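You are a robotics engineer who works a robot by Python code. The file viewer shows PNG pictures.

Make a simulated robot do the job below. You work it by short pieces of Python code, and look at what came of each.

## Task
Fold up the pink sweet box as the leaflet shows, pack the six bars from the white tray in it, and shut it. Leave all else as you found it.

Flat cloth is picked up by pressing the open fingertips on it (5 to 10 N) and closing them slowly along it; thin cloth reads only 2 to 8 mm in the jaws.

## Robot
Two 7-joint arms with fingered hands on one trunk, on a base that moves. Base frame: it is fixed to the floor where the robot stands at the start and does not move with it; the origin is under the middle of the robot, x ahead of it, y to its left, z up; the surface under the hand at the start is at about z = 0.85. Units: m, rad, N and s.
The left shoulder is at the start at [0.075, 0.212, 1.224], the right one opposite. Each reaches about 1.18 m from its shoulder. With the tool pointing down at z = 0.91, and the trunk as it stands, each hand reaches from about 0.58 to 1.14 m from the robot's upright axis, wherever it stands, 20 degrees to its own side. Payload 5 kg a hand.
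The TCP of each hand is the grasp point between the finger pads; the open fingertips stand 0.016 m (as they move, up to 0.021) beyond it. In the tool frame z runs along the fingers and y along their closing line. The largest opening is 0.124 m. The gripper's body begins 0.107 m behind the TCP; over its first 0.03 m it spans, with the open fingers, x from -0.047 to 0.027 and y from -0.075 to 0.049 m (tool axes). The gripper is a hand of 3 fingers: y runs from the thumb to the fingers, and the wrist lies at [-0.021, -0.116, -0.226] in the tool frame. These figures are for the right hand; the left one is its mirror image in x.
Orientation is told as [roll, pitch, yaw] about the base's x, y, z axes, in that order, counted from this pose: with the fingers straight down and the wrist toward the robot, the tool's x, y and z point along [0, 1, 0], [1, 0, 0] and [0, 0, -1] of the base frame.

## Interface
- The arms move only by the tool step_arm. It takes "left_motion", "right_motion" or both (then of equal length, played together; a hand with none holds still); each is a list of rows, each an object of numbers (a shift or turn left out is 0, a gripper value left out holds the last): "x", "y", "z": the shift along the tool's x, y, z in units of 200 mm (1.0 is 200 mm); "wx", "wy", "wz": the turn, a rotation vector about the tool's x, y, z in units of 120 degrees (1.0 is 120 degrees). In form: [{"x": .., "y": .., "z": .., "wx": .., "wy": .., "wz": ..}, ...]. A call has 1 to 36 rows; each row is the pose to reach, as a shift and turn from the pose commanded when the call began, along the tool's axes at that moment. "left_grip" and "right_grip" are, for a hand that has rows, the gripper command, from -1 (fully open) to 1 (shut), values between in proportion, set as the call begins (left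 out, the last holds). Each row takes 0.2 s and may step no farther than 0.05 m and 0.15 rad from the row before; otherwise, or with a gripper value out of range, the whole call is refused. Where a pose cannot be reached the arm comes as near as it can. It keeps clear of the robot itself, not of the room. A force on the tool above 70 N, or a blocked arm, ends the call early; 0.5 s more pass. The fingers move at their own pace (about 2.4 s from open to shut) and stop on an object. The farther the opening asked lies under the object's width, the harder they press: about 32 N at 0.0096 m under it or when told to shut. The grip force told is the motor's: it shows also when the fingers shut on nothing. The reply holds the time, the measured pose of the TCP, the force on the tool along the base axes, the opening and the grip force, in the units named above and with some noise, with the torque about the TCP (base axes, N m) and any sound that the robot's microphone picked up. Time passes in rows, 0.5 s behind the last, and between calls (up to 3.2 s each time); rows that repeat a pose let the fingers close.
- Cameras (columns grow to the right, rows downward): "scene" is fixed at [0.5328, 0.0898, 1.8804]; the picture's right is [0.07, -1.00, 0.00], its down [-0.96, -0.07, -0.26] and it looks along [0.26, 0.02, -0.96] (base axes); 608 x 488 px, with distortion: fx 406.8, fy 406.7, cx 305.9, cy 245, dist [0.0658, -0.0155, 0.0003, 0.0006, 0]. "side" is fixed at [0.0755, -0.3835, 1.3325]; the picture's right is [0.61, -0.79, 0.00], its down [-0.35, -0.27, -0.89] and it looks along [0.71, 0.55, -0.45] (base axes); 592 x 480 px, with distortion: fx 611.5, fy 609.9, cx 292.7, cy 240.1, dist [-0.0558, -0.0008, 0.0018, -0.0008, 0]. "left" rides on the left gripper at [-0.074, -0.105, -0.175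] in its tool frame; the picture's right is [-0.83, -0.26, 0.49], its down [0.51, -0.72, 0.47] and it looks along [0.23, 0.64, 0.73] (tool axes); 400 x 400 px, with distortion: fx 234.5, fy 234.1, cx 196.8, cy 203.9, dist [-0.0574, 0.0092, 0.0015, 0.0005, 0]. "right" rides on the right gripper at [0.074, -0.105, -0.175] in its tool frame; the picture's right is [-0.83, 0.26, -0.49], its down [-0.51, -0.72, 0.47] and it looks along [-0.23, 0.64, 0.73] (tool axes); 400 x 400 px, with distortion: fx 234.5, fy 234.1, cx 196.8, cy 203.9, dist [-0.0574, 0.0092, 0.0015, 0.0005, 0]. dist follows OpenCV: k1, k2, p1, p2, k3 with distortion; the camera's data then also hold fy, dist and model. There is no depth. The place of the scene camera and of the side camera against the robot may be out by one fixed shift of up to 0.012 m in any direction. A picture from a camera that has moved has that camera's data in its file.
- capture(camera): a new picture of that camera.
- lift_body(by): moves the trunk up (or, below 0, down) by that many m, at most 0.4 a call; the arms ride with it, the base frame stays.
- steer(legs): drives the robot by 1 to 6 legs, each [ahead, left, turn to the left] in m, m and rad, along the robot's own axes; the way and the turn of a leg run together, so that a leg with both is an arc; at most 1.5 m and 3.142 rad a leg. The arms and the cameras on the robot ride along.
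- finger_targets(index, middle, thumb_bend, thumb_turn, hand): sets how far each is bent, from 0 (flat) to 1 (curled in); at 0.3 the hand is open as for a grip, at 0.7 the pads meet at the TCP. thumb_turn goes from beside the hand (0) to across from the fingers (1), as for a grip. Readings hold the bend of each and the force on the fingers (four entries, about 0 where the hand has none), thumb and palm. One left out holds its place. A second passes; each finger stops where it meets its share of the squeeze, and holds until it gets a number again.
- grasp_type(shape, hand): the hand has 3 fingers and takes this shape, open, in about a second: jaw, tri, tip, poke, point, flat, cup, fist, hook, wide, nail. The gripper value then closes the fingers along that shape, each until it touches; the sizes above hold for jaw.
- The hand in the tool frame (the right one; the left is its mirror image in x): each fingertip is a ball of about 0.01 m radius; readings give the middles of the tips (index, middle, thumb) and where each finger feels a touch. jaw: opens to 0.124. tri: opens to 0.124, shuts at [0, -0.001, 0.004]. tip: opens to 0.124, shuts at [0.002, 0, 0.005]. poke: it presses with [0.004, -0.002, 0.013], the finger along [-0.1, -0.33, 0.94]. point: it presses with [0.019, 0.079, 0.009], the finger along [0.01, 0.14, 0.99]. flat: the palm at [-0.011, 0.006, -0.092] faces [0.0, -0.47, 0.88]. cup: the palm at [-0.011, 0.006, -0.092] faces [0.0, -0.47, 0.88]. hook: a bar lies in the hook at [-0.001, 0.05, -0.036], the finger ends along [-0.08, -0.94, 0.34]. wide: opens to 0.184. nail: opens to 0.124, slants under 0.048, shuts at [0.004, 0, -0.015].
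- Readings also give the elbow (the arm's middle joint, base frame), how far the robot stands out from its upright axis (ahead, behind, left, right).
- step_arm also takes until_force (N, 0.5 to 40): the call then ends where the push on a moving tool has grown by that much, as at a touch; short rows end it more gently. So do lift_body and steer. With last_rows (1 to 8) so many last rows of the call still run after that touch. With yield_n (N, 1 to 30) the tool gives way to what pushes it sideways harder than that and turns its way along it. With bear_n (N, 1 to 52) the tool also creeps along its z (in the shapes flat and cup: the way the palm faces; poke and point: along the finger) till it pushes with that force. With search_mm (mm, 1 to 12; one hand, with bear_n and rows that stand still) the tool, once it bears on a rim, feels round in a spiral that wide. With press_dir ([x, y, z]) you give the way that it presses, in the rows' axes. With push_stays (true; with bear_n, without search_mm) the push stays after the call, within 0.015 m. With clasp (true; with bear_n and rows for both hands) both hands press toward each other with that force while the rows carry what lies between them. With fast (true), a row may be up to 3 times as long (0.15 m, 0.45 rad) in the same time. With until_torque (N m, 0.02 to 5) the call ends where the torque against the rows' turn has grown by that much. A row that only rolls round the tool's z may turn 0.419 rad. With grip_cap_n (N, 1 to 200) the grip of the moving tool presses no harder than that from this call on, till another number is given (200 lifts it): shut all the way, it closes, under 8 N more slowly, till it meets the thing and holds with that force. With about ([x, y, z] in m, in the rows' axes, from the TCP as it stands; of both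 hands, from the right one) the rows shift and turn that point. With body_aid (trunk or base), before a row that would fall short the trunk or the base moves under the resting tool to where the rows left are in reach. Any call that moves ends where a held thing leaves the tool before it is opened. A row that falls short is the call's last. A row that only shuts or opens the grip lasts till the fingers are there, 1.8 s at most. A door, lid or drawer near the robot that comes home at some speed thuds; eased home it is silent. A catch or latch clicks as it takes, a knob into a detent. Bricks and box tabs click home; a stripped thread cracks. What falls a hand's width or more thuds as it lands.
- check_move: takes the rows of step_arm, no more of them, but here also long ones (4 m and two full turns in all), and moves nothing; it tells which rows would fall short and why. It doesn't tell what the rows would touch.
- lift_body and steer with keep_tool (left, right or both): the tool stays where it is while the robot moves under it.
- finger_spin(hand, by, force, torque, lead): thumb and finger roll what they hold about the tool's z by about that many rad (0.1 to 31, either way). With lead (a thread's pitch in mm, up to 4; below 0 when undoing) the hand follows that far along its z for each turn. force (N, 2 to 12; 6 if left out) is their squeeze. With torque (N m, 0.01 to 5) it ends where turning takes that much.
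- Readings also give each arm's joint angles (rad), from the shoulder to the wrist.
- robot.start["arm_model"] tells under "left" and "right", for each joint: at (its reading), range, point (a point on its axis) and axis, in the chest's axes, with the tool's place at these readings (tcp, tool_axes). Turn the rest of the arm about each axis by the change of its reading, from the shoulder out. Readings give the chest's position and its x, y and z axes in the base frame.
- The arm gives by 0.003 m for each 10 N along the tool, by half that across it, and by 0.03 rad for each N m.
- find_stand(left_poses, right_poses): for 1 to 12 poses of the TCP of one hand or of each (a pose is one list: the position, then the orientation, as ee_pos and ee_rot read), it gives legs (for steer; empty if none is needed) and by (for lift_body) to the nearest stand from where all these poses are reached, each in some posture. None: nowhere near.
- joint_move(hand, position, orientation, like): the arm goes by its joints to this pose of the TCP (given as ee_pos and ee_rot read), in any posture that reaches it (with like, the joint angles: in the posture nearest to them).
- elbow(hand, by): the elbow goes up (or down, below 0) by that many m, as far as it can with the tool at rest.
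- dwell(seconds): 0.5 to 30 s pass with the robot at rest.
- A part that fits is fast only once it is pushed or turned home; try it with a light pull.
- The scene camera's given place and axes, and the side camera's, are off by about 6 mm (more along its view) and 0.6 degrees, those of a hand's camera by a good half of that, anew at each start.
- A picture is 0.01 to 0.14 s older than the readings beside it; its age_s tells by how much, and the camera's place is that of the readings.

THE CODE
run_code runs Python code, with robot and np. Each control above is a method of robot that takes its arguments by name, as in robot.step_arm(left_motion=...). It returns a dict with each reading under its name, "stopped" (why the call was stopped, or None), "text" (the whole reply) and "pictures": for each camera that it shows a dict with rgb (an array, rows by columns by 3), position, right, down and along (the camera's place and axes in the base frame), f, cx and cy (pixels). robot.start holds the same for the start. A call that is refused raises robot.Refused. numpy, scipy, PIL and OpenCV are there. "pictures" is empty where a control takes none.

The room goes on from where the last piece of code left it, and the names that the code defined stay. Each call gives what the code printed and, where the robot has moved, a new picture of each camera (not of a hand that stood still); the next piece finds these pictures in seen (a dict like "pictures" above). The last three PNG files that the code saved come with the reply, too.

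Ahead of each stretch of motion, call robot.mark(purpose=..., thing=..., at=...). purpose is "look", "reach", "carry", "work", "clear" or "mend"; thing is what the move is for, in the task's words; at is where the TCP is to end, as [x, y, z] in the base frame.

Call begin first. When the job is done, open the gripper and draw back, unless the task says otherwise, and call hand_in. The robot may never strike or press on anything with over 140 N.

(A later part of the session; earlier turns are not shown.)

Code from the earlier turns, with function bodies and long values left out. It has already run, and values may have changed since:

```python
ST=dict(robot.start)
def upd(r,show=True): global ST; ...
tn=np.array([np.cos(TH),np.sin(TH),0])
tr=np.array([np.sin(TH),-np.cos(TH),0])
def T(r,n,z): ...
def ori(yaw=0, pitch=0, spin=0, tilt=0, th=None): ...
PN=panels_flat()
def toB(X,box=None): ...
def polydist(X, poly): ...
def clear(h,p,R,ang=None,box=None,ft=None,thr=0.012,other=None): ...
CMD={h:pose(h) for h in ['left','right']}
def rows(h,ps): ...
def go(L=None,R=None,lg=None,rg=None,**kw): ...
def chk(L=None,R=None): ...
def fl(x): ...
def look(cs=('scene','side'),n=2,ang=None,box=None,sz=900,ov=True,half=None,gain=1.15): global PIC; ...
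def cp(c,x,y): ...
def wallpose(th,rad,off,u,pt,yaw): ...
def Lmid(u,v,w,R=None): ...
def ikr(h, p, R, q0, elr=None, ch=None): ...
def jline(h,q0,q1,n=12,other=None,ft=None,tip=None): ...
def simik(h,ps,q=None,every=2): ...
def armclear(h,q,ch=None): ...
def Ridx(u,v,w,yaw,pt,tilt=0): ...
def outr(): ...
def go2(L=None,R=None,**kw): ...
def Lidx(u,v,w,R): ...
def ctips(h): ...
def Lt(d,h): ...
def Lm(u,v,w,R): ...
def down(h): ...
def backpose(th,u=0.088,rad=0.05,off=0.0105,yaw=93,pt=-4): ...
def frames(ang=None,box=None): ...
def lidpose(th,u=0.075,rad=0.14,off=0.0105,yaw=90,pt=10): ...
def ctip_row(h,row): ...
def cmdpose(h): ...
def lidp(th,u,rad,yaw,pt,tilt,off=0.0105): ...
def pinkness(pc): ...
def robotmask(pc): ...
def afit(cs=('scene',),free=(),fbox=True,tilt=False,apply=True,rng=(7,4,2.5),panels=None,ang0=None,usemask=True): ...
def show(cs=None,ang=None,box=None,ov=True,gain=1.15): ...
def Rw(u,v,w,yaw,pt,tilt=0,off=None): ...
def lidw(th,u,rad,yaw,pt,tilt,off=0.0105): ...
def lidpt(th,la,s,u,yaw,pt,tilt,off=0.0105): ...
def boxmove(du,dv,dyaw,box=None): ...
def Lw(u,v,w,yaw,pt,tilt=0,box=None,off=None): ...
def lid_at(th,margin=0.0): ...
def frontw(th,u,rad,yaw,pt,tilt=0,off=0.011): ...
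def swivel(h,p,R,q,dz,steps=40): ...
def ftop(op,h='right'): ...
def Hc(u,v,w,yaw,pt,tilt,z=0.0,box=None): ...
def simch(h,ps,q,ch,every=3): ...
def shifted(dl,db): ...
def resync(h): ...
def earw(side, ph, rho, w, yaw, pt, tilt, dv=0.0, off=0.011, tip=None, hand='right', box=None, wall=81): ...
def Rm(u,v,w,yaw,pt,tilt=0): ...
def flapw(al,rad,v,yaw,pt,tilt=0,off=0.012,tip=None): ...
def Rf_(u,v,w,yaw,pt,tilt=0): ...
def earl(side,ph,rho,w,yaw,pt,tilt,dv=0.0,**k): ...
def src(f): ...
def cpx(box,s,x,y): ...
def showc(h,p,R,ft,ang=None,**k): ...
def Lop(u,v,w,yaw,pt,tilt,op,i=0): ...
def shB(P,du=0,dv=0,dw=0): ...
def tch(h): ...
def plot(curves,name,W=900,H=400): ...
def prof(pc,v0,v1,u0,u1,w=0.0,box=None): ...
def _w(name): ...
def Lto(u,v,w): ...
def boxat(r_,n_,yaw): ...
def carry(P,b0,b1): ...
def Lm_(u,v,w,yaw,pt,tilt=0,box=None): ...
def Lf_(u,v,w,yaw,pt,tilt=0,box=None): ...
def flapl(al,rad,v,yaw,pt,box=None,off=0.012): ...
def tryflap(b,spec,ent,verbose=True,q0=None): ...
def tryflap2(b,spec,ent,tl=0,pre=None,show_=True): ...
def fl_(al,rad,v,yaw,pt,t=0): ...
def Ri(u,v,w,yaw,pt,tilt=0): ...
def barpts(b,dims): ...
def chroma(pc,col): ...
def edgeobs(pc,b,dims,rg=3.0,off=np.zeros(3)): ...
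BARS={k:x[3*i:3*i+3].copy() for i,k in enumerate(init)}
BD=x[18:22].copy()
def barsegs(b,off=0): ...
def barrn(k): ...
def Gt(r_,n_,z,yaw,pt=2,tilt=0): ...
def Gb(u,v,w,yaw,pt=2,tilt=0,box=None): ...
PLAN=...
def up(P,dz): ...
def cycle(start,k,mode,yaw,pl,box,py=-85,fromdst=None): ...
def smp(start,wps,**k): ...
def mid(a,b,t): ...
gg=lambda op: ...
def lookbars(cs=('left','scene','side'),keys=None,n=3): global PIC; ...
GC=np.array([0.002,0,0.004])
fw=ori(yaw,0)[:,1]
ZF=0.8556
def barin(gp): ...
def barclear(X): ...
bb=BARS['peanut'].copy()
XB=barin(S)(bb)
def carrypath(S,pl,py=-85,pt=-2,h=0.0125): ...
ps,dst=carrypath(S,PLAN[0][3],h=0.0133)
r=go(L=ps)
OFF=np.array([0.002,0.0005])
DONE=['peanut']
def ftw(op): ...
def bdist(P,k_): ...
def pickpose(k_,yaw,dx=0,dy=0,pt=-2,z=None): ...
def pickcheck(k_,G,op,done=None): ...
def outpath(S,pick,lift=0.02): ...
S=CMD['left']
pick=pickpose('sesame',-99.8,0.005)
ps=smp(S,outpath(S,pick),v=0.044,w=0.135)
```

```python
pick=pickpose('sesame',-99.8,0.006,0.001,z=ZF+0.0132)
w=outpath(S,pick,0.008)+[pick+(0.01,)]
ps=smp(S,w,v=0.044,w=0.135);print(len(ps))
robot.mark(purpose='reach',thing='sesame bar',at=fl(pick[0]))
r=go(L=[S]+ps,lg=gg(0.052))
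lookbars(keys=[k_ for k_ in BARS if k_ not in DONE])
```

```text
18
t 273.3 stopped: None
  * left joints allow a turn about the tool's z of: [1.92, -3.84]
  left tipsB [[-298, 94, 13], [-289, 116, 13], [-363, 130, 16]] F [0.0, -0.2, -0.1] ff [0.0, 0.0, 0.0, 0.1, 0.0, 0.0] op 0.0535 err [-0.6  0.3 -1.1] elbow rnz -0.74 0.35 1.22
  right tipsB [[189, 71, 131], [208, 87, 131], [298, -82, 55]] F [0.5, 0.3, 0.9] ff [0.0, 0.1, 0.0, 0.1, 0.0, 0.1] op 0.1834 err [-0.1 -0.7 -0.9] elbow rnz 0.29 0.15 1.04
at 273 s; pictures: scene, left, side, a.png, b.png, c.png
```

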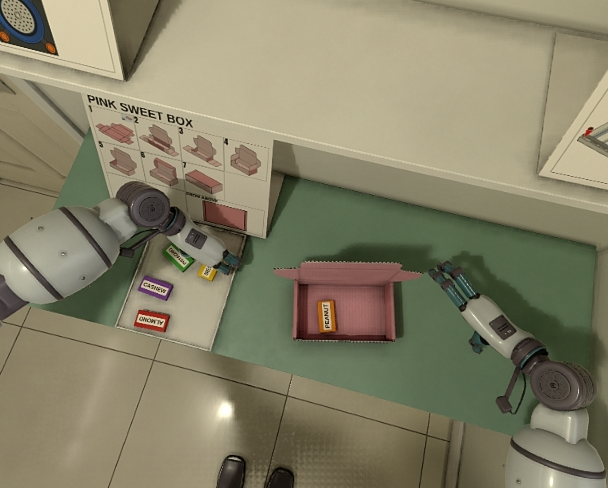

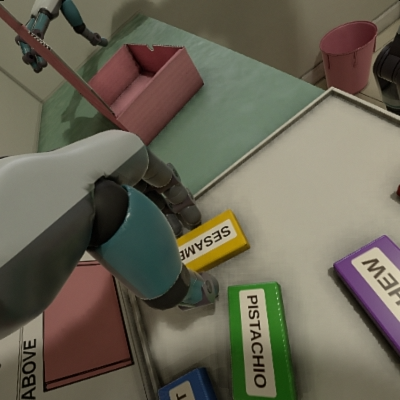

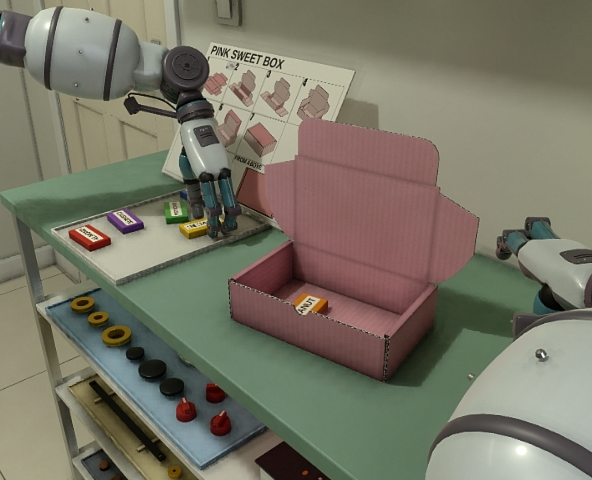

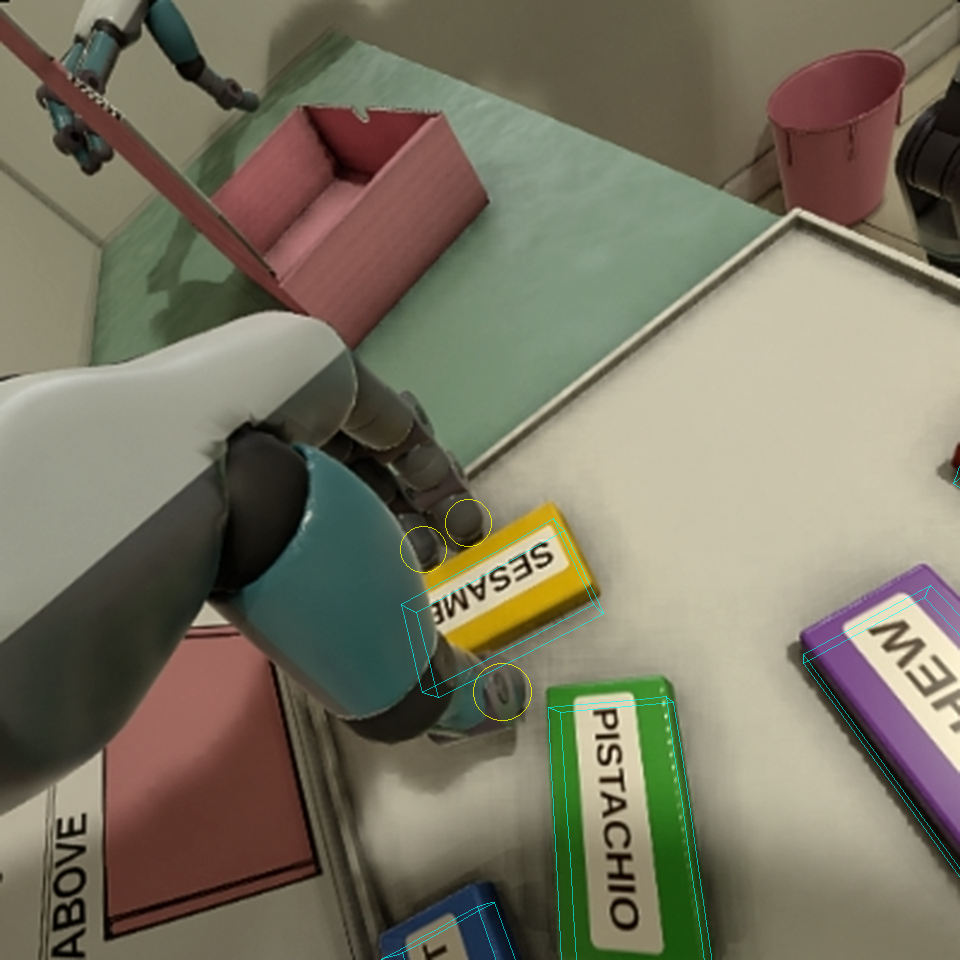

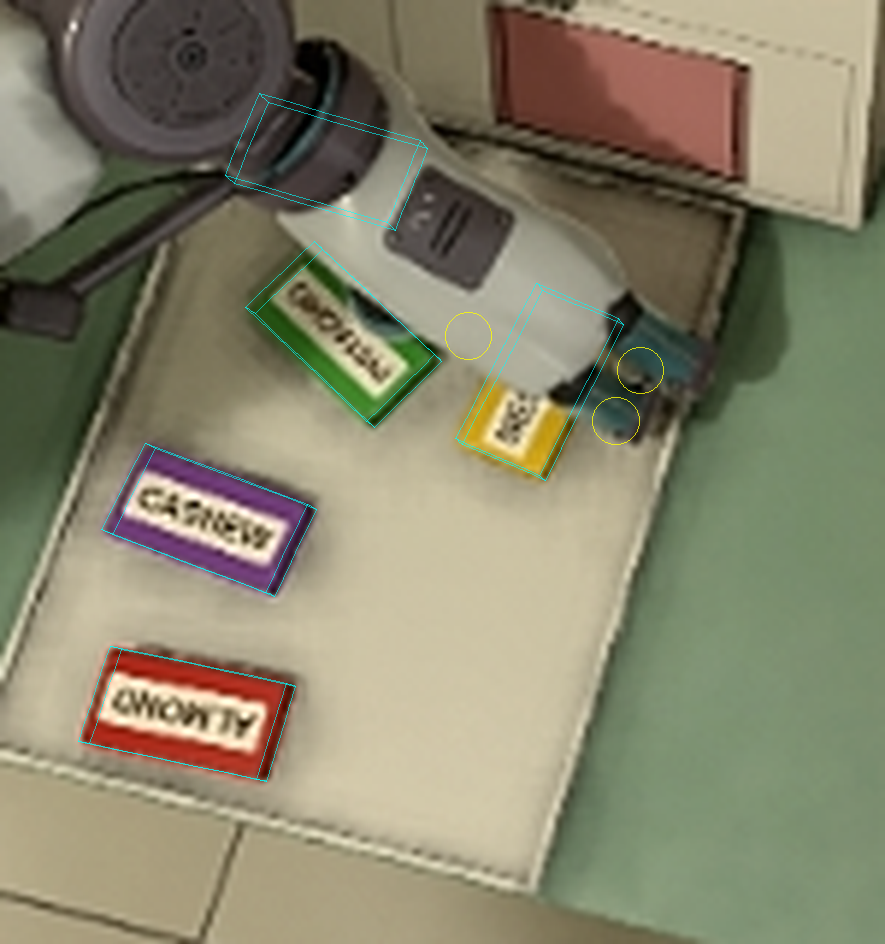

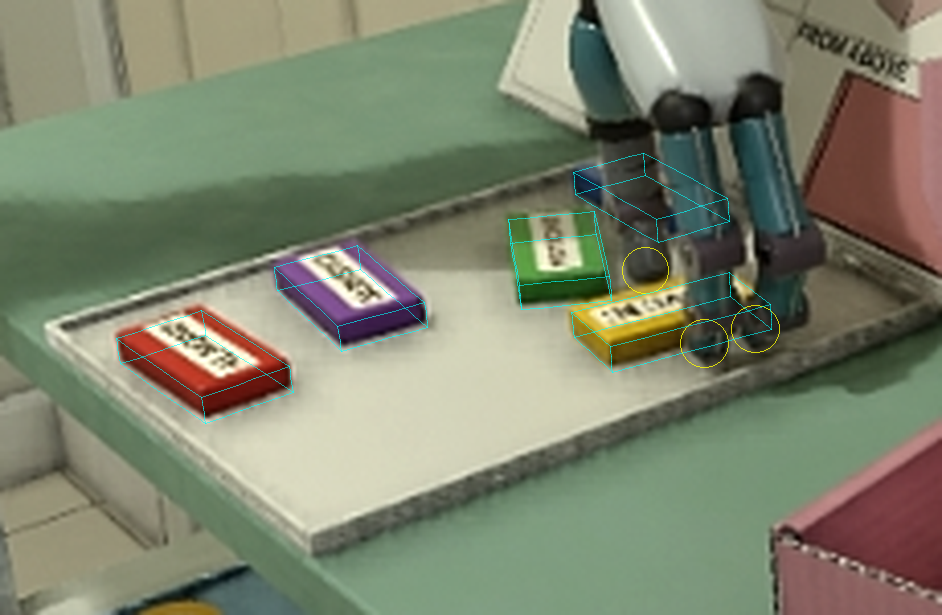

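```python
S=CMD['left'];OFF=np.array([0.004,0.0])
ps,dst=carrypath(S,(0.028,-0.014,0),h=0.0135)
# route in front of the left dust flap
w=[up(S,0.003)+(0.005,),up(S,0.035)+(0.025,),(Gb(-0.215,-0.012,0.096,-85,-2)[0],mid(S,dst,0.7)),Gb(-0.15,-0.036,0.098,-85,-2),Gb(0.006,-0.018,0.094,-85,-2),Gb(0.028,-0.014,0.055,-85,-2)+(0.03,),dst+(0.022,)]
ps=smp(S,w,v=0.044,w=0.135);print(len(ps))
bb=BARS['sesame'].copy();bb[:2]+=(T(*OFF,0))[:2];XB=barin(S)(bb)
bad=False
for i,(p,R) in enumerate(ps):
    c1={a:b for a,b in clear('left',p,R,ft=ftw(0.039)).items() if 'table' not in a and 'tray' not in a and 'base' not in a};c2=barclear(p+XB@R.T)
    if c1 or c2: print(i,np.round(toB(p+R@GC)*1000),c1,c2)
    bad|=any(v<4 for v in list(c1.values())+list(c2.values()))
simik('left',ps,every=6)
if not bad:
    robot.mark(purpose='carry',thing='sesame bar',at=fl(dst[0]))
    r=go(L=[S]+ps,lg=1,grip_cap_n=10);print(ST['left_gripper_force'],tch('left'))
    look(('scene','left'))
```

```text
19
14 [ 22. -15.  76.] {} {'bar-front': 9.1}
15 [ 28. -14.  51.] {'wrist-tuck': 9.8} {'bar-front': 9.6}
16 [ 28. -14.  32.] {'wrist-tuck': 3.5} {'bar-front': 9.6}
17 [ 28. -14.  19.] {'wrist-tuck': 2.5} {'bar-front': 9.6}
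18 [ 28. -14.  13.] {'wrist-tuck': 2.7} {'bar-front': 9.6}
0 [ 1.44  0.72 -1.53  1.26  2.   -1.13 -1.4 ] 0.0 el -0.75 0.35 1.23 {}
6 [ 1.56  0.81 -1.63  1.76  1.72 -0.85 -0.65] 0.0 el -0.78 0.33 1.27 {}
12 [ 1.6   0.42 -1.68  1.63  1.4  -0.78 -0.04] 0.0 el -0.62 0.43 1.27 {}
18 [ 1.5   0.29 -1.71  1.44  1.38 -0.71 -0.1 ] 0.0 el -0.56 0.43 1.22 {'lid': 0.024, 'tuck': 0.008}
at 273 s; pictures: none, as the robot has not moved
```

```python
def audit(ps,XB=None,op=0.039,lim=4):
    bad=False
    for i,(p,R) in enumerate(ps):
        c1={a:b for a,b in clear('left',p,R,ft=ftw(op)).items() if 'table' not in a and 'tray' not in a and 'base' not in a};c2=barclear(p+XB@R.T) if XB is not None else {}
        if c1 or c2: print(i,np.round(toB(p+R@GC)*1000),c1,c2)
        bad|=any(v<lim for v in list(c1.values())+list(c2.values()))
    return bad
py=-79;dst=Gb(0.028,-0.014,0.0135,py,-2)
w=[up(S,0.003)+(0.005,),up(S,0.035)+(0.025,),(Gb(-0.215,-0.012,0.096,-85,-2)[0],mid(S,dst,0.6)),Gb(-0.15,-0.036,0.098,py-2,-2),Gb(0.006,-0.018,0.094,py,-2),Gb(0.028,-0.014,0.055,py,-2)+(0.03,),dst+(0.022,)]
ps=smp(S,w,v=0.044,w=0.135);print(len(ps))
bad=audit(ps,XB);simik('left',ps,every=6)
if not bad:
    robot.mark(purpose='carry',thing='sesame bar',at=fl(dst[0]))
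    r=go(L=[S]+ps,lg=1,grip_cap_n=10);print(ST['left_gripper_force'],tch('left'))
    look(('scene','left'))
```

```text
19
14 [ 22. -15.  76.] {} {'bar-front': 7.2}
15 [ 28. -14.  51.] {} {'bar-front': 8.3}
16 [ 28. -14.  32.] {} {'bar-front': 8.3}
17 [ 28. -14.  19.] {} {'bar-front': 8.3}
18 [ 28. -14.  13.] {} {'bar-front': 8.3}
0 [ 1.44  0.72 -1.53  1.26  2.   -1.13 -1.4 ] 0.0 el -0.75 0.35 1.23 {}
6 [ 1.56  0.81 -1.63  1.77  1.71 -0.85 -0.63] 0.0 el -0.78 0.33 1.27 {}
12 [ 1.6   0.43 -1.69  1.66  1.3  -0.79  0.13] 0.0 el -0.62 0.43 1.27 {}
18 [ 1.51  0.3  -1.72  1.47  1.26 -0.71  0.1 ] 0.0 el -0.57 0.43 1.22 {'tuck': 0.02}
t 278.4 stopped: None
  * left_touch: [[-0.0087, 0.0199, 0.0046], [0.0159, 0.0191, 0.0045], [-0.0005, -0.0198, 0.0044]]
  * left joints allow a turn about the tool's z of: [2.618, -3.142]
  left tipsB [[59, -20, 14], [55, 3, 13], [2, -23, 18]] F [0.1, 0.1, 0.3] ff [5.0, 3.6, 0.1, 0.0, 8.6, 0.1] op 0.0354 err [-0.1 -2.3  1.8] elbow rnz -0.56 0.43 1.21
  right tipsB [[188, 71, 131], [208, 87, 131], [298, -82, 55]] F [-1.0, -0.4, 0.1] ff [0.0, 0.0, 0.1, 0.0, 0.0, 0.0] op 0.1834 err [-0.  -0.6 -0.8] elbow rnz 0.29 0.15 1.04
10.0 [[51.8, -21.1, 14.0], [46.4, 3.0, 14.1], [11.3, -20.5, 15.6]]
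scene crop (252, 238, 445, 364) scale 4.7
left crop (0, 0, 400, 400) scale 2.2
at 278 s; pictures: scene, left, side, a.png, b.png
```

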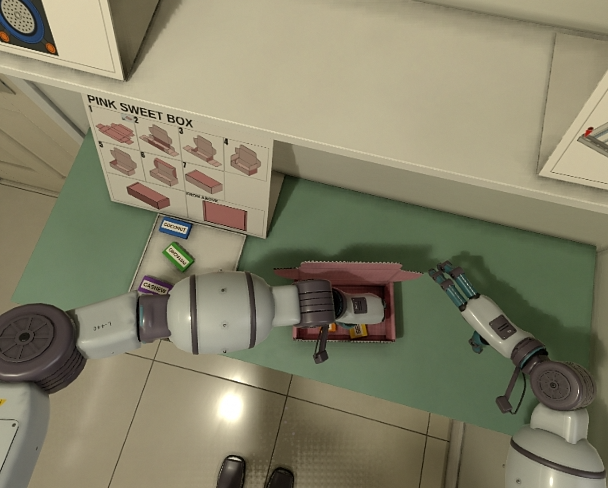

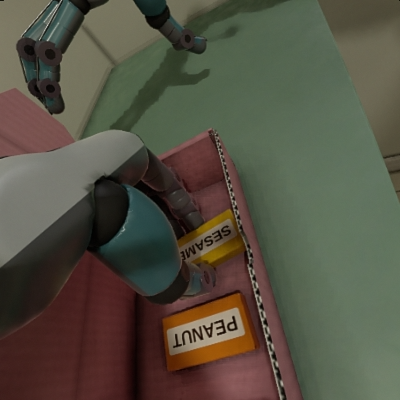

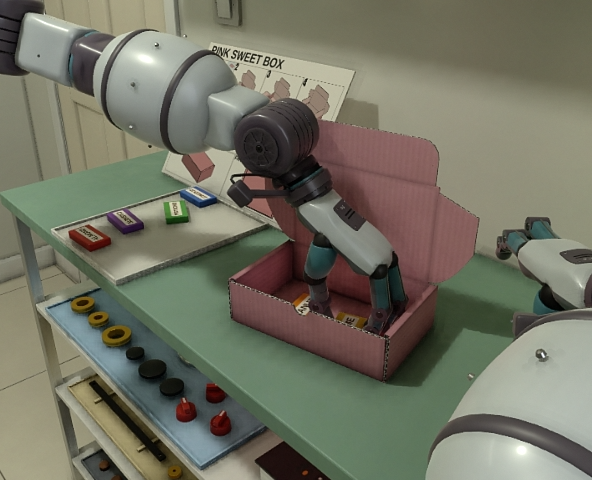

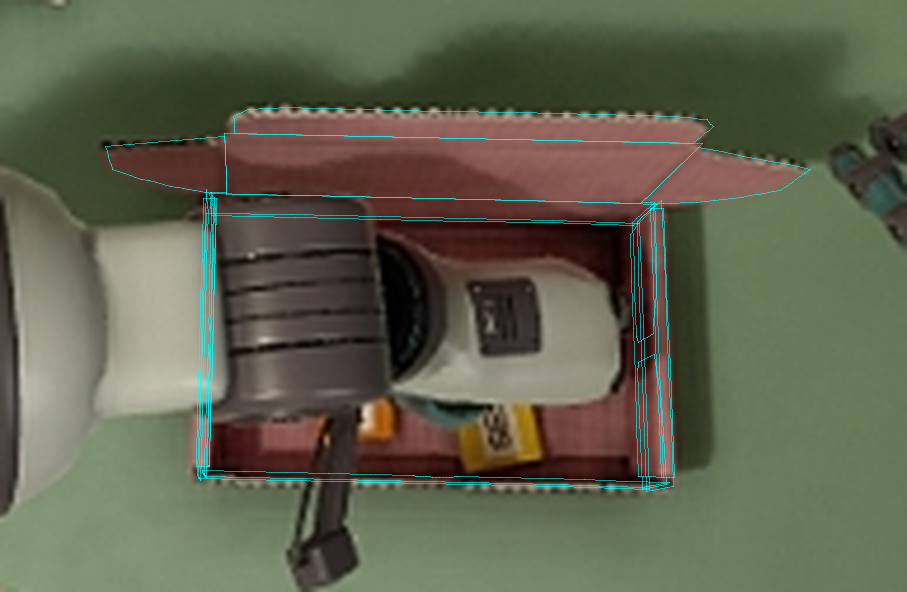

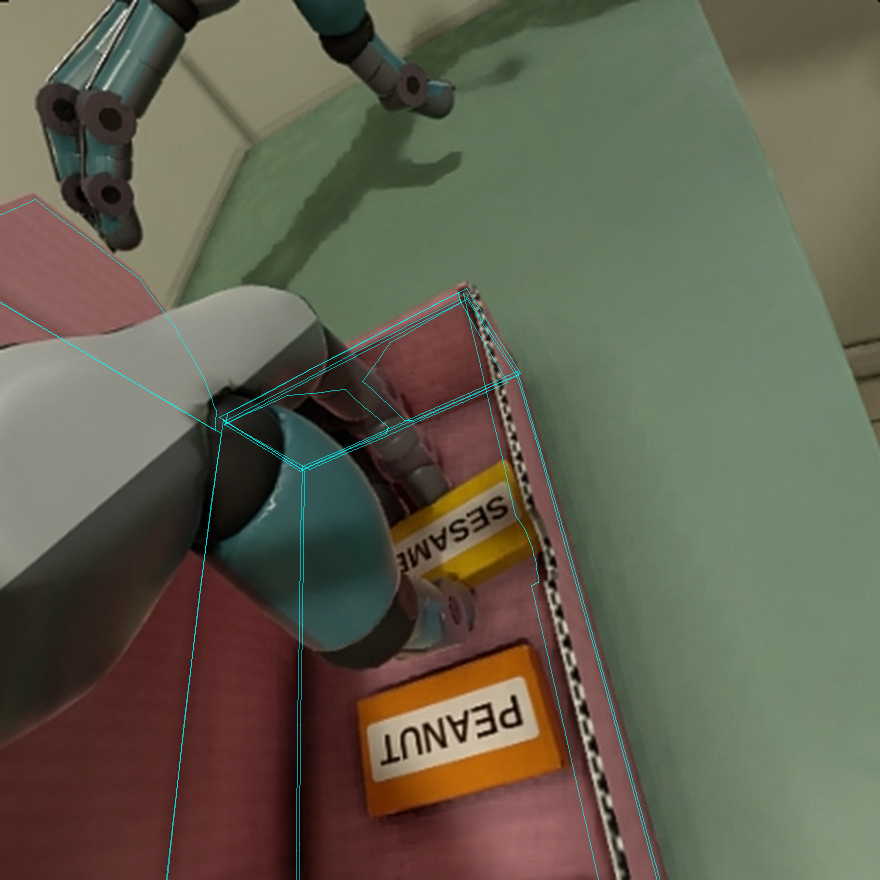

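```python
DONE.append('sesame')
S0=CMD['left'];S=up(S0,-0.0012)
pick=pickpose('cashew',-6.9,0,0.0005,z=ZF+0.0132)
print(pickcheck('cashew',pick,0.052))
g=toB(S[0]+S[1]@GC)
w=[up(S,0.006)+(0.006,),shB(S,-0.003,0,0.055-g[2])+(0.03,),shB(S,-0.022,-0.004,0.094-g[2]),(Gb(-0.17,-0.04,0.098,-79)[0],mid(S,pick,0.2)),up(pick,0.04),up(pick,0.008)+(0.025,),pick+(0.01,)]
ps=smp(S,w,v=0.046,w=0.138);print(len(ps))
bad=audit(ps,op=0.052,lim=2);q=simik('left',ps,every=4)
a={'left_motion':rows('left',[S,S]+ps)};txt=robot.check_move(**a)['text'];print(txt)
if not bad and txt.startswith('every'):
    robot.mark(purpose='reach',thing='cashew bar',at=fl(pick[0]))
    r=go(L=[S,S]+ps,lg=gg(0.051))
    lookbars(('left','scene'),keys=[k_ for k_ in BARS if k_ not in DONE])
```

```text
{'ix-cashew': 6.9, 'mi-cashew': 6.9, 'th-cashew': 5.1, 'th-almond': 10.9}
22
0 [ 1.49  0.3  -1.69  1.47  1.24 -0.73  0.09] 0.0 el -0.57 0.43 1.21 {'tuck': 0.02}
4 [ 1.58  0.39 -1.66  1.63  1.27 -0.81  0.16] 0.0 el -0.61 0.43 1.26 {}
8 [ 1.57  0.7  -1.67  1.94  1.1  -0.83  0.39] 0.0 el -0.74 0.37 1.27 {}
12 [ 1.52  1.01 -1.65  2.06  0.95 -0.83  0.61] 0.0 el -0.84 0.26 1.28 {}
16 [ 1.46  1.19 -1.63  2.    0.84 -0.82  0.83] 0.0 el -0.89 0.19 1.28 {}
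20 [ 1.38  1.16 -1.63  1.95  0.69 -0.82  1.02] 0.0001 el -0.88 0.19 1.26 {}
21 [ 1.37  1.16 -1.63  1.95  0.69 -0.82  1.03] 0.0 el -0.88 0.19 1.26 {}
every row is in reach
left fingertips at the last pose, as now bent (base frame): [[0.698, 0.443, 0.867], [0.705, 0.466, 0.867], [0.647, 0.466, 0.87]]
t 283.5 stopped: None
  * left joints allow a turn about the tool's z of: [3.665, -2.269]
  left tipsB [[-439, 78, 14], [-462, 87, 13], [-472, 14, 16]] F [0.3, 0.0, -0.5] ff [0.1, 0.0, 0.0, 0.0, 0.0, 0.0] op 0.0506 err [-0.1 -0.9 -0.8] elbow rnz -0.88 0.19 1.26
  right tipsB [[188, 71, 131], [208, 87, 131], [298, -82, 55]] F [-0.7, 0.4, -1.0] ff [0.1, 0.1, 0.0, 0.0, 0.0, 0.0] op 0.1834 err [-0.3 -0.6 -0.8] elbow rnz 0.29 0.15 1.04
at 284 s; pictures: scene, left, side, a.png, b.png
```

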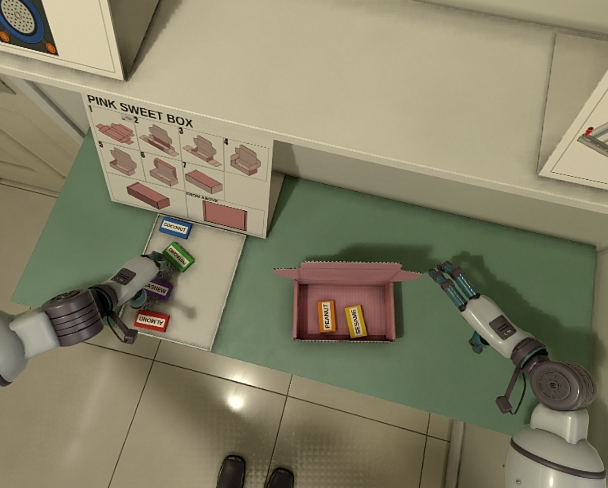

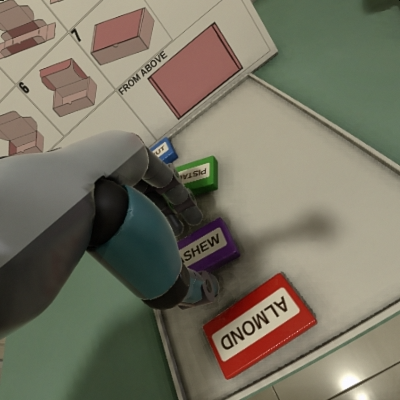

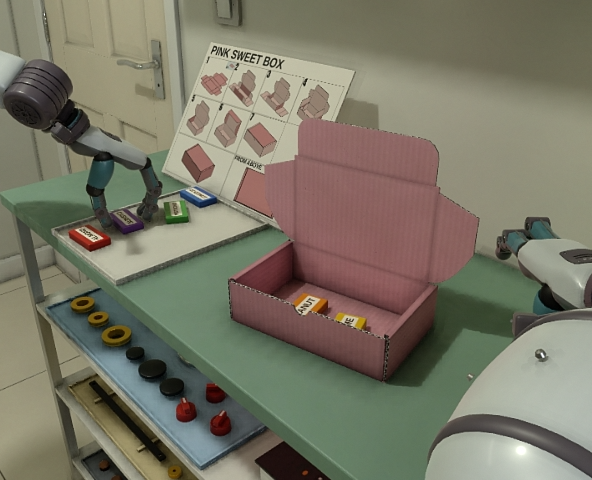

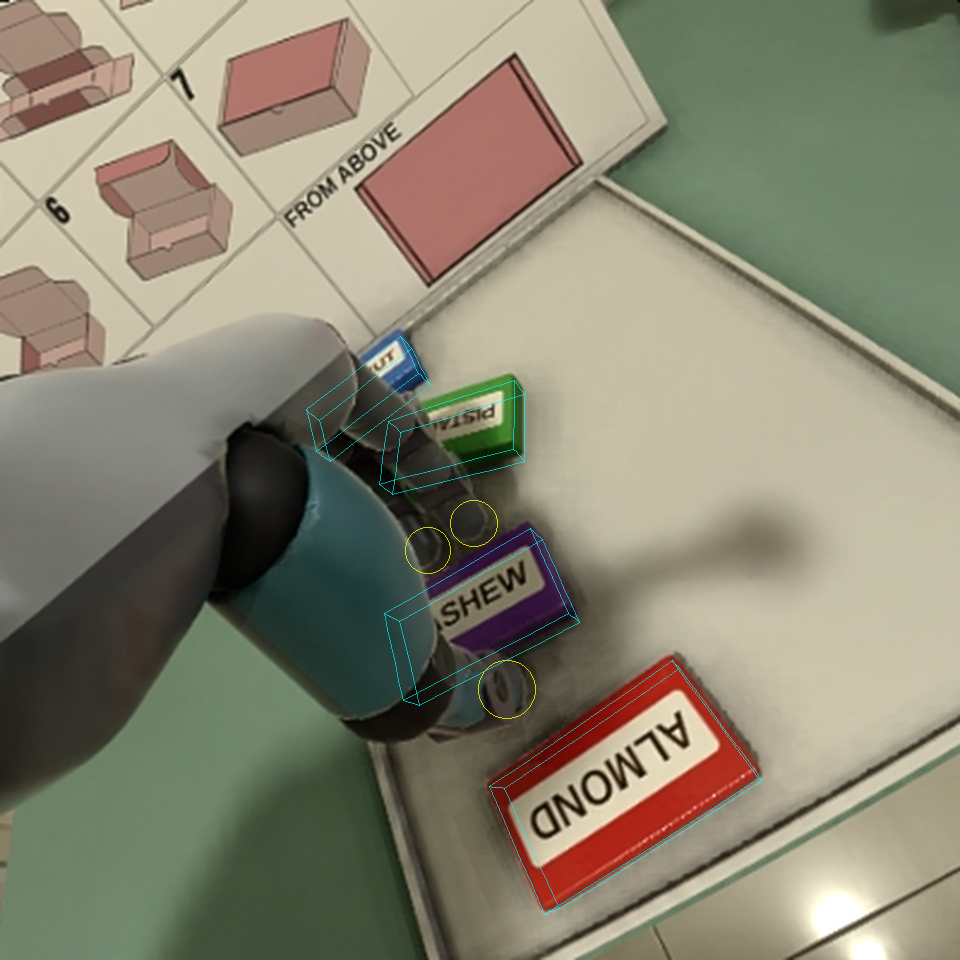

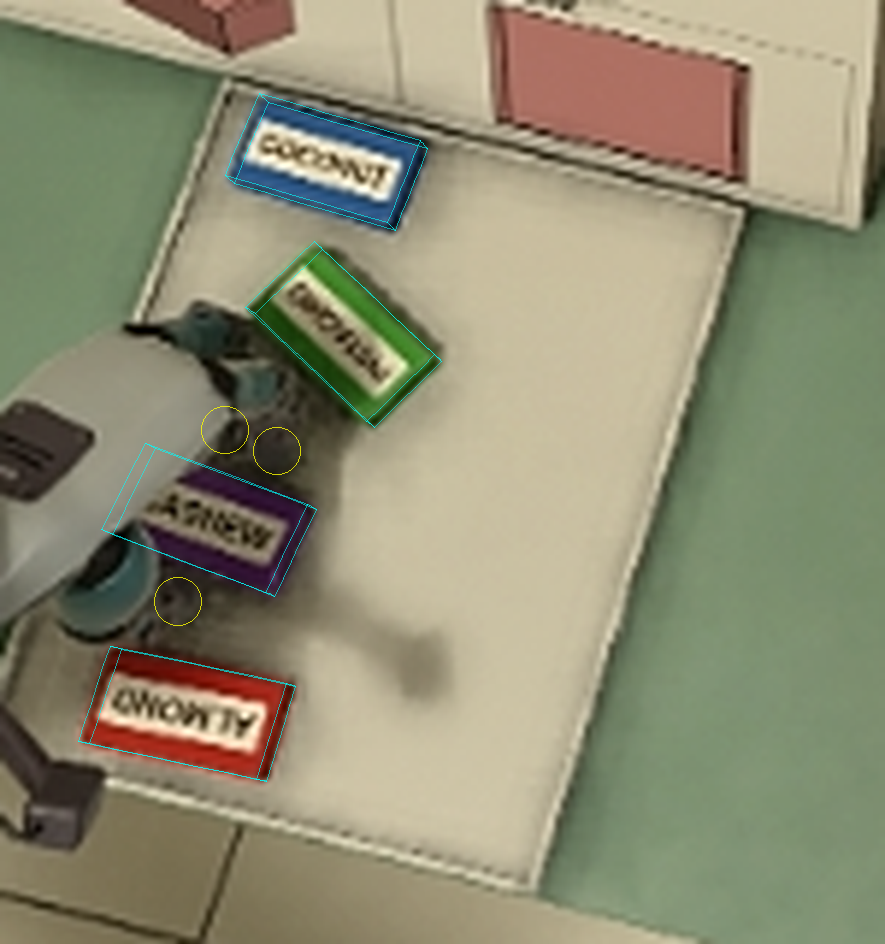

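```python
S=CMD['left'];py=-85;pl=(-0.039,-0.017)
dst=Gb(pl[0],pl[1],0.012+0.0132,py,-2)
w=[up(S,0.003)+(0.005,),up(S,0.035)+(0.025,),(Gb(-0.19,-0.036,0.098,-85,-2)[0],mid(S,dst,0.8)),Gb(pl[0]-0.022,pl[1]-0.004,0.094,py,-2),Gb(pl[0],pl[1],0.06,py,-2)+(0.03,),dst+(0.02,)]
ps=smp(S,w,v=0.046,w=0.138);print(len(ps))
XB=barin(S)(BARS['cashew'])
bad=audit(ps,XB);simik('left',ps,every=6)
if not bad:
    robot.mark(purpose='carry',thing='cashew bar',at=fl(dst[0]))
    r=go(L=[S]+ps,lg=1,grip_cap_n=10);print(ST['left_gripper_force'],tch('left'))
    look(('scene','left'))
```

```text
19
0 [ 1.38  1.16 -1.63  1.95  0.69 -0.82  1.02] 0.0 el -0.88 0.19 1.26 {}
6 [ 1.52  1.09 -1.66  2.04  0.99 -0.79  0.55] 0.0 el -0.86 0.23 1.28 {}
12 [ 1.6   0.6  -1.69  1.8   1.31 -0.78  0.08] 0.0 el -0.70 0.39 1.27 {}
18 [ 1.52  0.44 -1.71  1.58  1.37 -0.71 -0.1 ] 0.0 el -0.63 0.42 1.23 {}
t 288.8 stopped: None
  * left_touch: [[-0.0087, 0.0186, 0.0048], [0.0154, 0.0186, 0.0051], [-0.0002, -0.0206, 0.0039]]
  * left joints allow a turn about the tool's z of: [2.793, -2.967]
  left tipsB [[-12, -27, 26], [-14, -2, 26], [-67, -23, 28]] F [-0.5, 0.1, 6.4] ff [6.0, 3.7, 0.0, 0.0, 10.5, 0.0] op 0.0334 err [-0.5 -0.4  2.3] elbow rnz -0.63 0.42 1.23
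  right tipsB [[188, 71, 130], [208, 87, 130], [298, -82, 54]] F [-0.8, 0.6, 0.6] ff [0.0, 0.0, 0.0, 0.0, 0.0, 0.0] op 0.1834 err [-0.1 -0.5 -1.6] elbow rnz 0.29 0.15 1.04
10.1 [[-19.1, -26.6, 26.2], [-21.2, -2.6, 25.9], [-58.9, -21.5, 28.2]]
scene crop (252, 238, 445, 364) scale 4.7
left crop (0, 0, 400, 400) scale 2.2
at 289 s; pictures: scene, left, side, a.png, b.png
```

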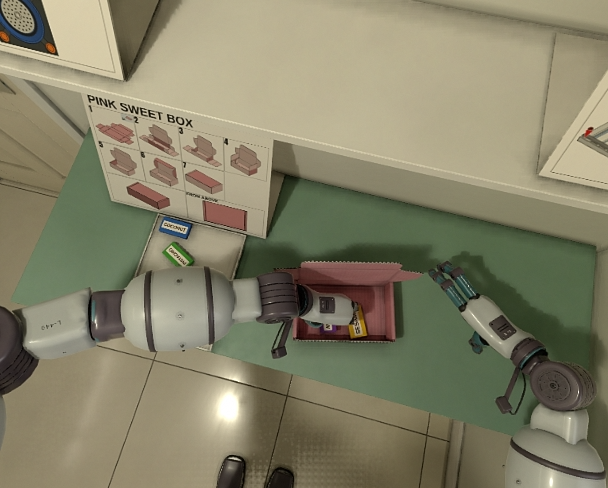

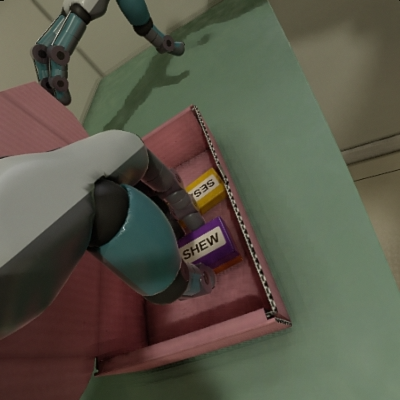

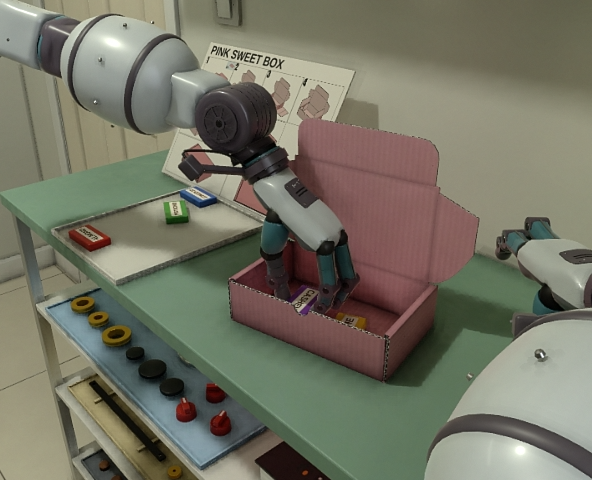

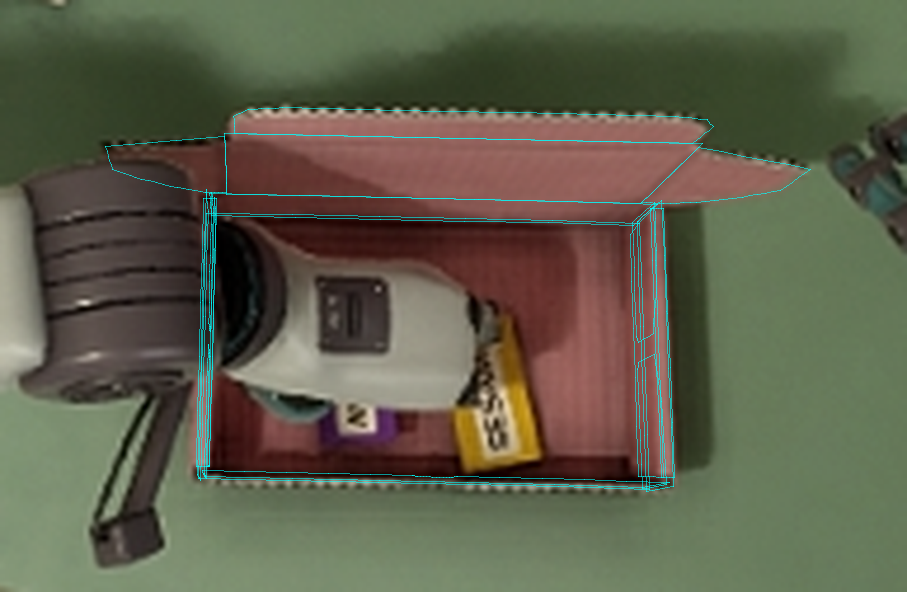

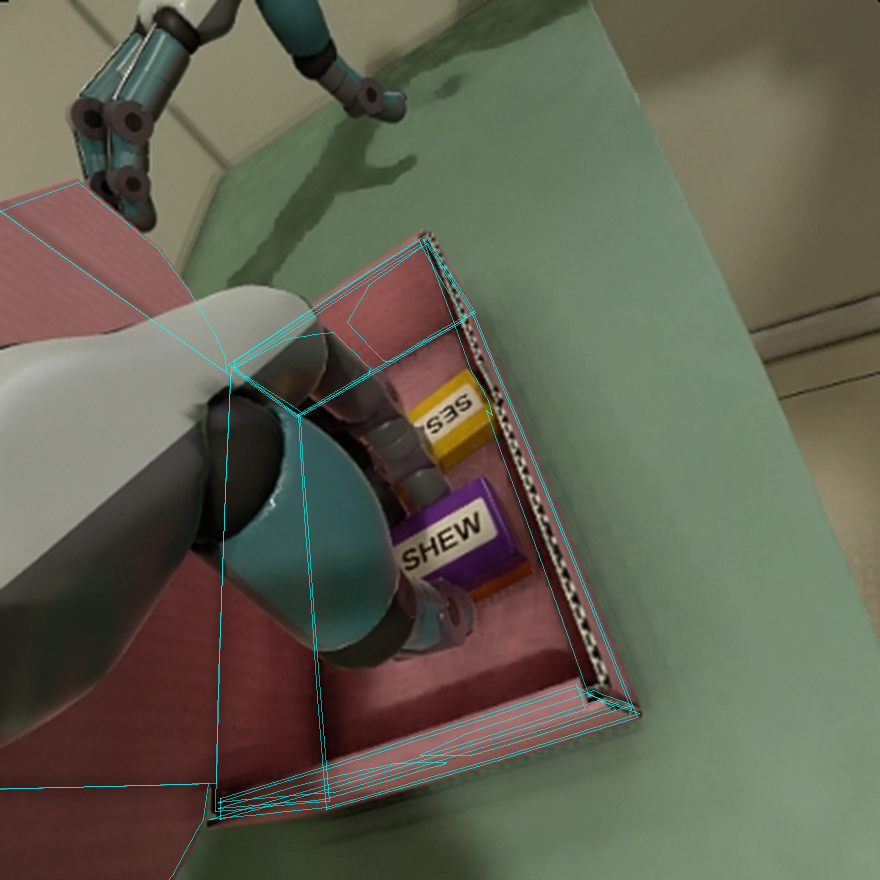

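```python
DONE.append('cashew');OFF=np.array([0.0015,0.0005])
S=CMD['left']
pick=pickpose('pistachio',-28.5,-0.005,0.0,z=ZF+0.0132)
print(pickcheck('pistachio',pick,0.052))
g=toB(S[0]+S[1]@GC)
w=[up(S,0.006)+(0.006,),shB(S,0.0,0,0.06-g[2])+(0.03,),shB(S,-0.020,-0.004,0.094-g[2]),(Gb(-0.18,-0.036,0.098,-85)[0],mid(S,pick,0.2)),up(pick,0.04),up(pick,0.008)+(0.025,),pick+(0.01,)]
ps=smp(S,w,v=0.046,w=0.138);print(len(ps))
bad=audit(ps,op=0.052,lim=2);q=simik('left',ps,every=5)
a={'left_motion':rows('left',[S]+ps)};txt=robot.check_move(**a)['text'];print(txt)
if not bad and txt.startswith('every'):
    robot.mark(purpose='reach',thing='pistachio bar',at=fl(pick[0]))
    r=go(L=[S]+ps,lg=gg(0.052))
    lookbars(('left','scene'),keys=[k_ for k_ in BARS if k_ not in DONE])
```

```text
{'ix-pistachio': 6.4, 'mi-coconut': 5.8, 'mi-pistachio': 6.4, 'th-pistachio': 5.6}
19
0 [ 1.51  0.44 -1.71  1.58  1.37 -0.72 -0.11] 0.0 el -0.63 0.42 1.23 {}
5 [ 1.6   0.65 -1.69  1.84  1.32 -0.77  0.06] 0.0 el -0.72 0.38 1.27 {}
10 [ 1.58  0.98 -1.7   1.9   1.26 -0.72  0.16] 0.0 el -0.83 0.28 1.29 {}
15 [ 1.53  1.02 -1.69  1.69  1.19 -0.66  0.33] 0.0 el -0.85 0.26 1.28 {}
18 [ 1.49  1.   -1.7   1.66  1.16 -0.62  0.34] 0.0 el -0.84 0.26 1.27 {}
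every row is in reach
left fingertips at the last pose, as now bent (base frame): [[0.771, 0.393, 0.867], [0.785, 0.412, 0.867], [0.733, 0.433, 0.87]]
t 295.0 stopped: None
  * left_touch: [[-0.0142, 0.0374, 0.0169], -, -]
  * left joints allow a turn about the tool's z of: [2.967, -2.793]
  left tipsB [[-381, 149, 15], [-400, 164, 15], [-437, 100, 19]] F [1.3, -0.8, 0.8] ff [0.3, 0.0, 0.0, 0.0, 0.1, 0.0] op 0.0498 err [-0.1  0.1  0.7] elbow rnz -0.84 0.26 1.26
  right tipsB [[189, 71, 131], [208, 87, 131], [299, -82, 55]] F [-0.4, 0.2, 0.2] ff [0.1, 0.1, 0.1, 0.0, 0.1, 0.0] op 0.1834 err [-0.1 -0.9 -0.5] elbow rnz 0.29 0.15 1.04
at 295 s; pictures: scene, left, side, a.png, b.png
```

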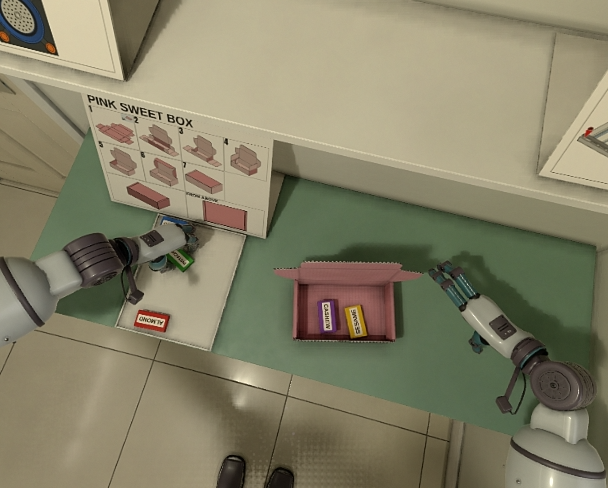

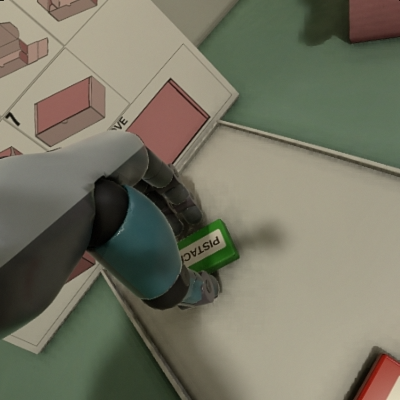

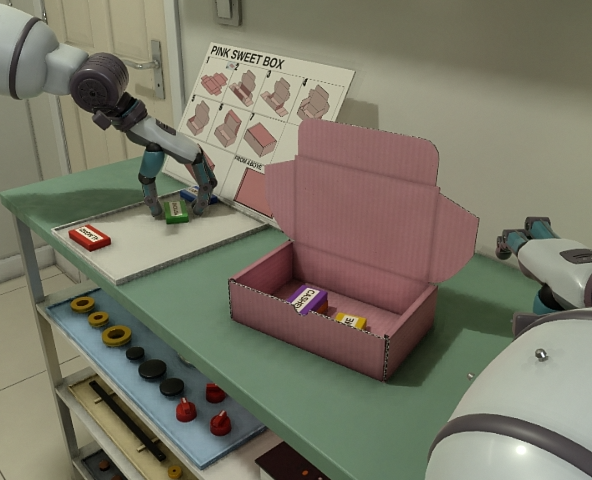

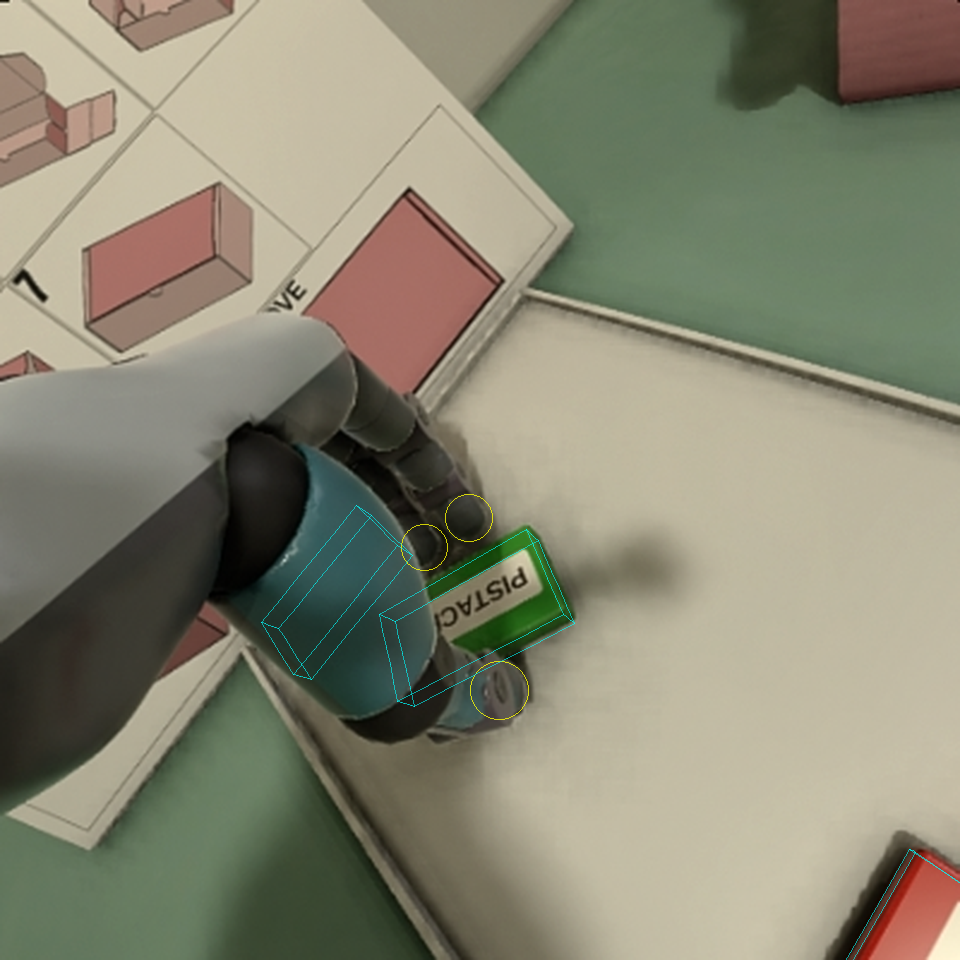

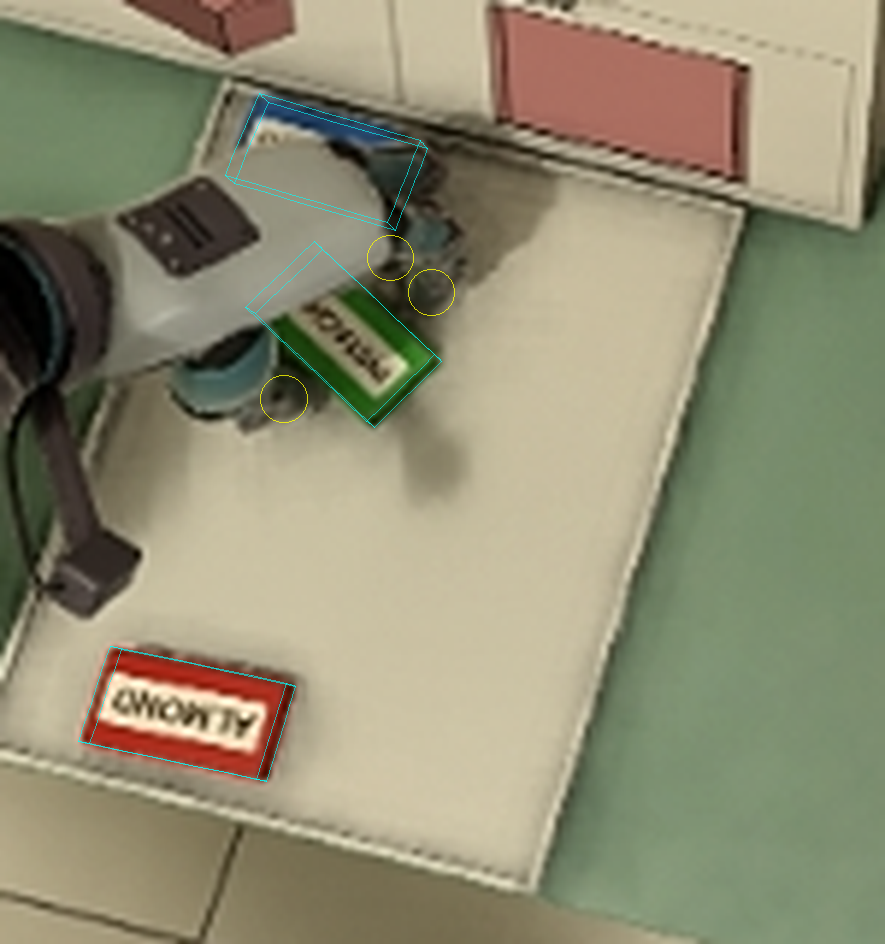

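```python
S=CMD['left'];py=-80;pl=(0.0285,-0.023)
dst=Gb(pl[0],pl[1],0.0130+0.0138,py,-2)
w=[up(S,0.003)+(0.005,),up(S,0.035)+(0.025,),(Gb(-0.20,-0.026,0.098,-85,-2)[0],mid(S,dst,0.75)),Gb(-0.13,-0.036,0.098,py,-2),Gb(pl[0]-0.022,pl[1]-0.002,0.094,py,-2),Gb(pl[0],pl[1],0.06,py,-2)+(0.03,),dst+(0.02,)]
ps=smp(S,w,v=0.046,w=0.138);print(len(ps))
XB=barin(S)(BARS['pistachio'])
bad=audit(ps,XB);simik('left',ps,every=6)
if not bad:
    robot.mark(purpose='carry',thing='pistachio bar',at=fl(dst[0]))
    r=go(L=[S]+ps,lg=1,grip_cap_n=10);print(ST['left_gripper_force'],tch('left'))
    look(('scene','left'))
```

```text
21
17 [ 29. -23.  59.] {} {'bar-front': 11.1}
18 [ 29. -23.  43.] {} {'bar-front': 11.1}
19 [ 29. -23.  32.] {} {'bar-front': 11.1}
20 [ 29. -23.  27.] {} {'bar-front': 11.1}
0 [ 1.47  1.   -1.67  1.66  1.15 -0.63  0.34] 0.0 el -0.84 0.26 1.26 {}
6 [ 1.56  0.99 -1.67  1.88  1.23 -0.73  0.21] 0.0 el -0.84 0.27 1.28 {}
12 [ 1.58  0.61 -1.68  1.83  1.3  -0.79  0.09] 0.0 el -0.70 0.39 1.27 {}
18 [ 1.52  0.32 -1.69  1.52  1.26 -0.75  0.1 ] 0.0 el -0.57 0.44 1.23 {}
20 [ 1.5   0.31 -1.7   1.51  1.25 -0.74  0.09] 0.0 el -0.57 0.43 1.22 {}
t 300.6 stopped: None
  * left_touch: [[-0.0088, 0.0204, 0.0054], [0.015, 0.0193, 0.0047], [-0.0004, -0.0196, 0.0035]]
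  * left joints allow a turn about the tool's z of: [2.793, -2.967]
  left tipsB [[57, -29, 26], [51, -4, 26], [0, -30, 29]] F [0.5, -0.2, 1.8] ff [5.7, 3.6, 0.1, 0.0, 9.3, 0.0] op 0.0359 err [0.  0.5 1.3] elbow rnz -0.57 0.44 1.22
  right tipsB [[189, 71, 131], [208, 87, 131], [298, -82, 55]] F [0.0, 0.2, -0.8] ff [0.1, 0.0, 0.1, 0.0, 0.0, 0.0] op 0.1834 err [-0.  -0.8 -0.7] elbow rnz 0.29 0.14 1.04
9.8 [[50.0, -30.0, 26.0], [44.7, -6.7, 26.7], [9.2, -28.8, 29.3]]
scene crop (252, 238, 445, 364) scale 4.7
left crop (0, 0, 400, 400) scale 2.2
at 301 s; pictures: scene, left, side, a.png, b.png
```

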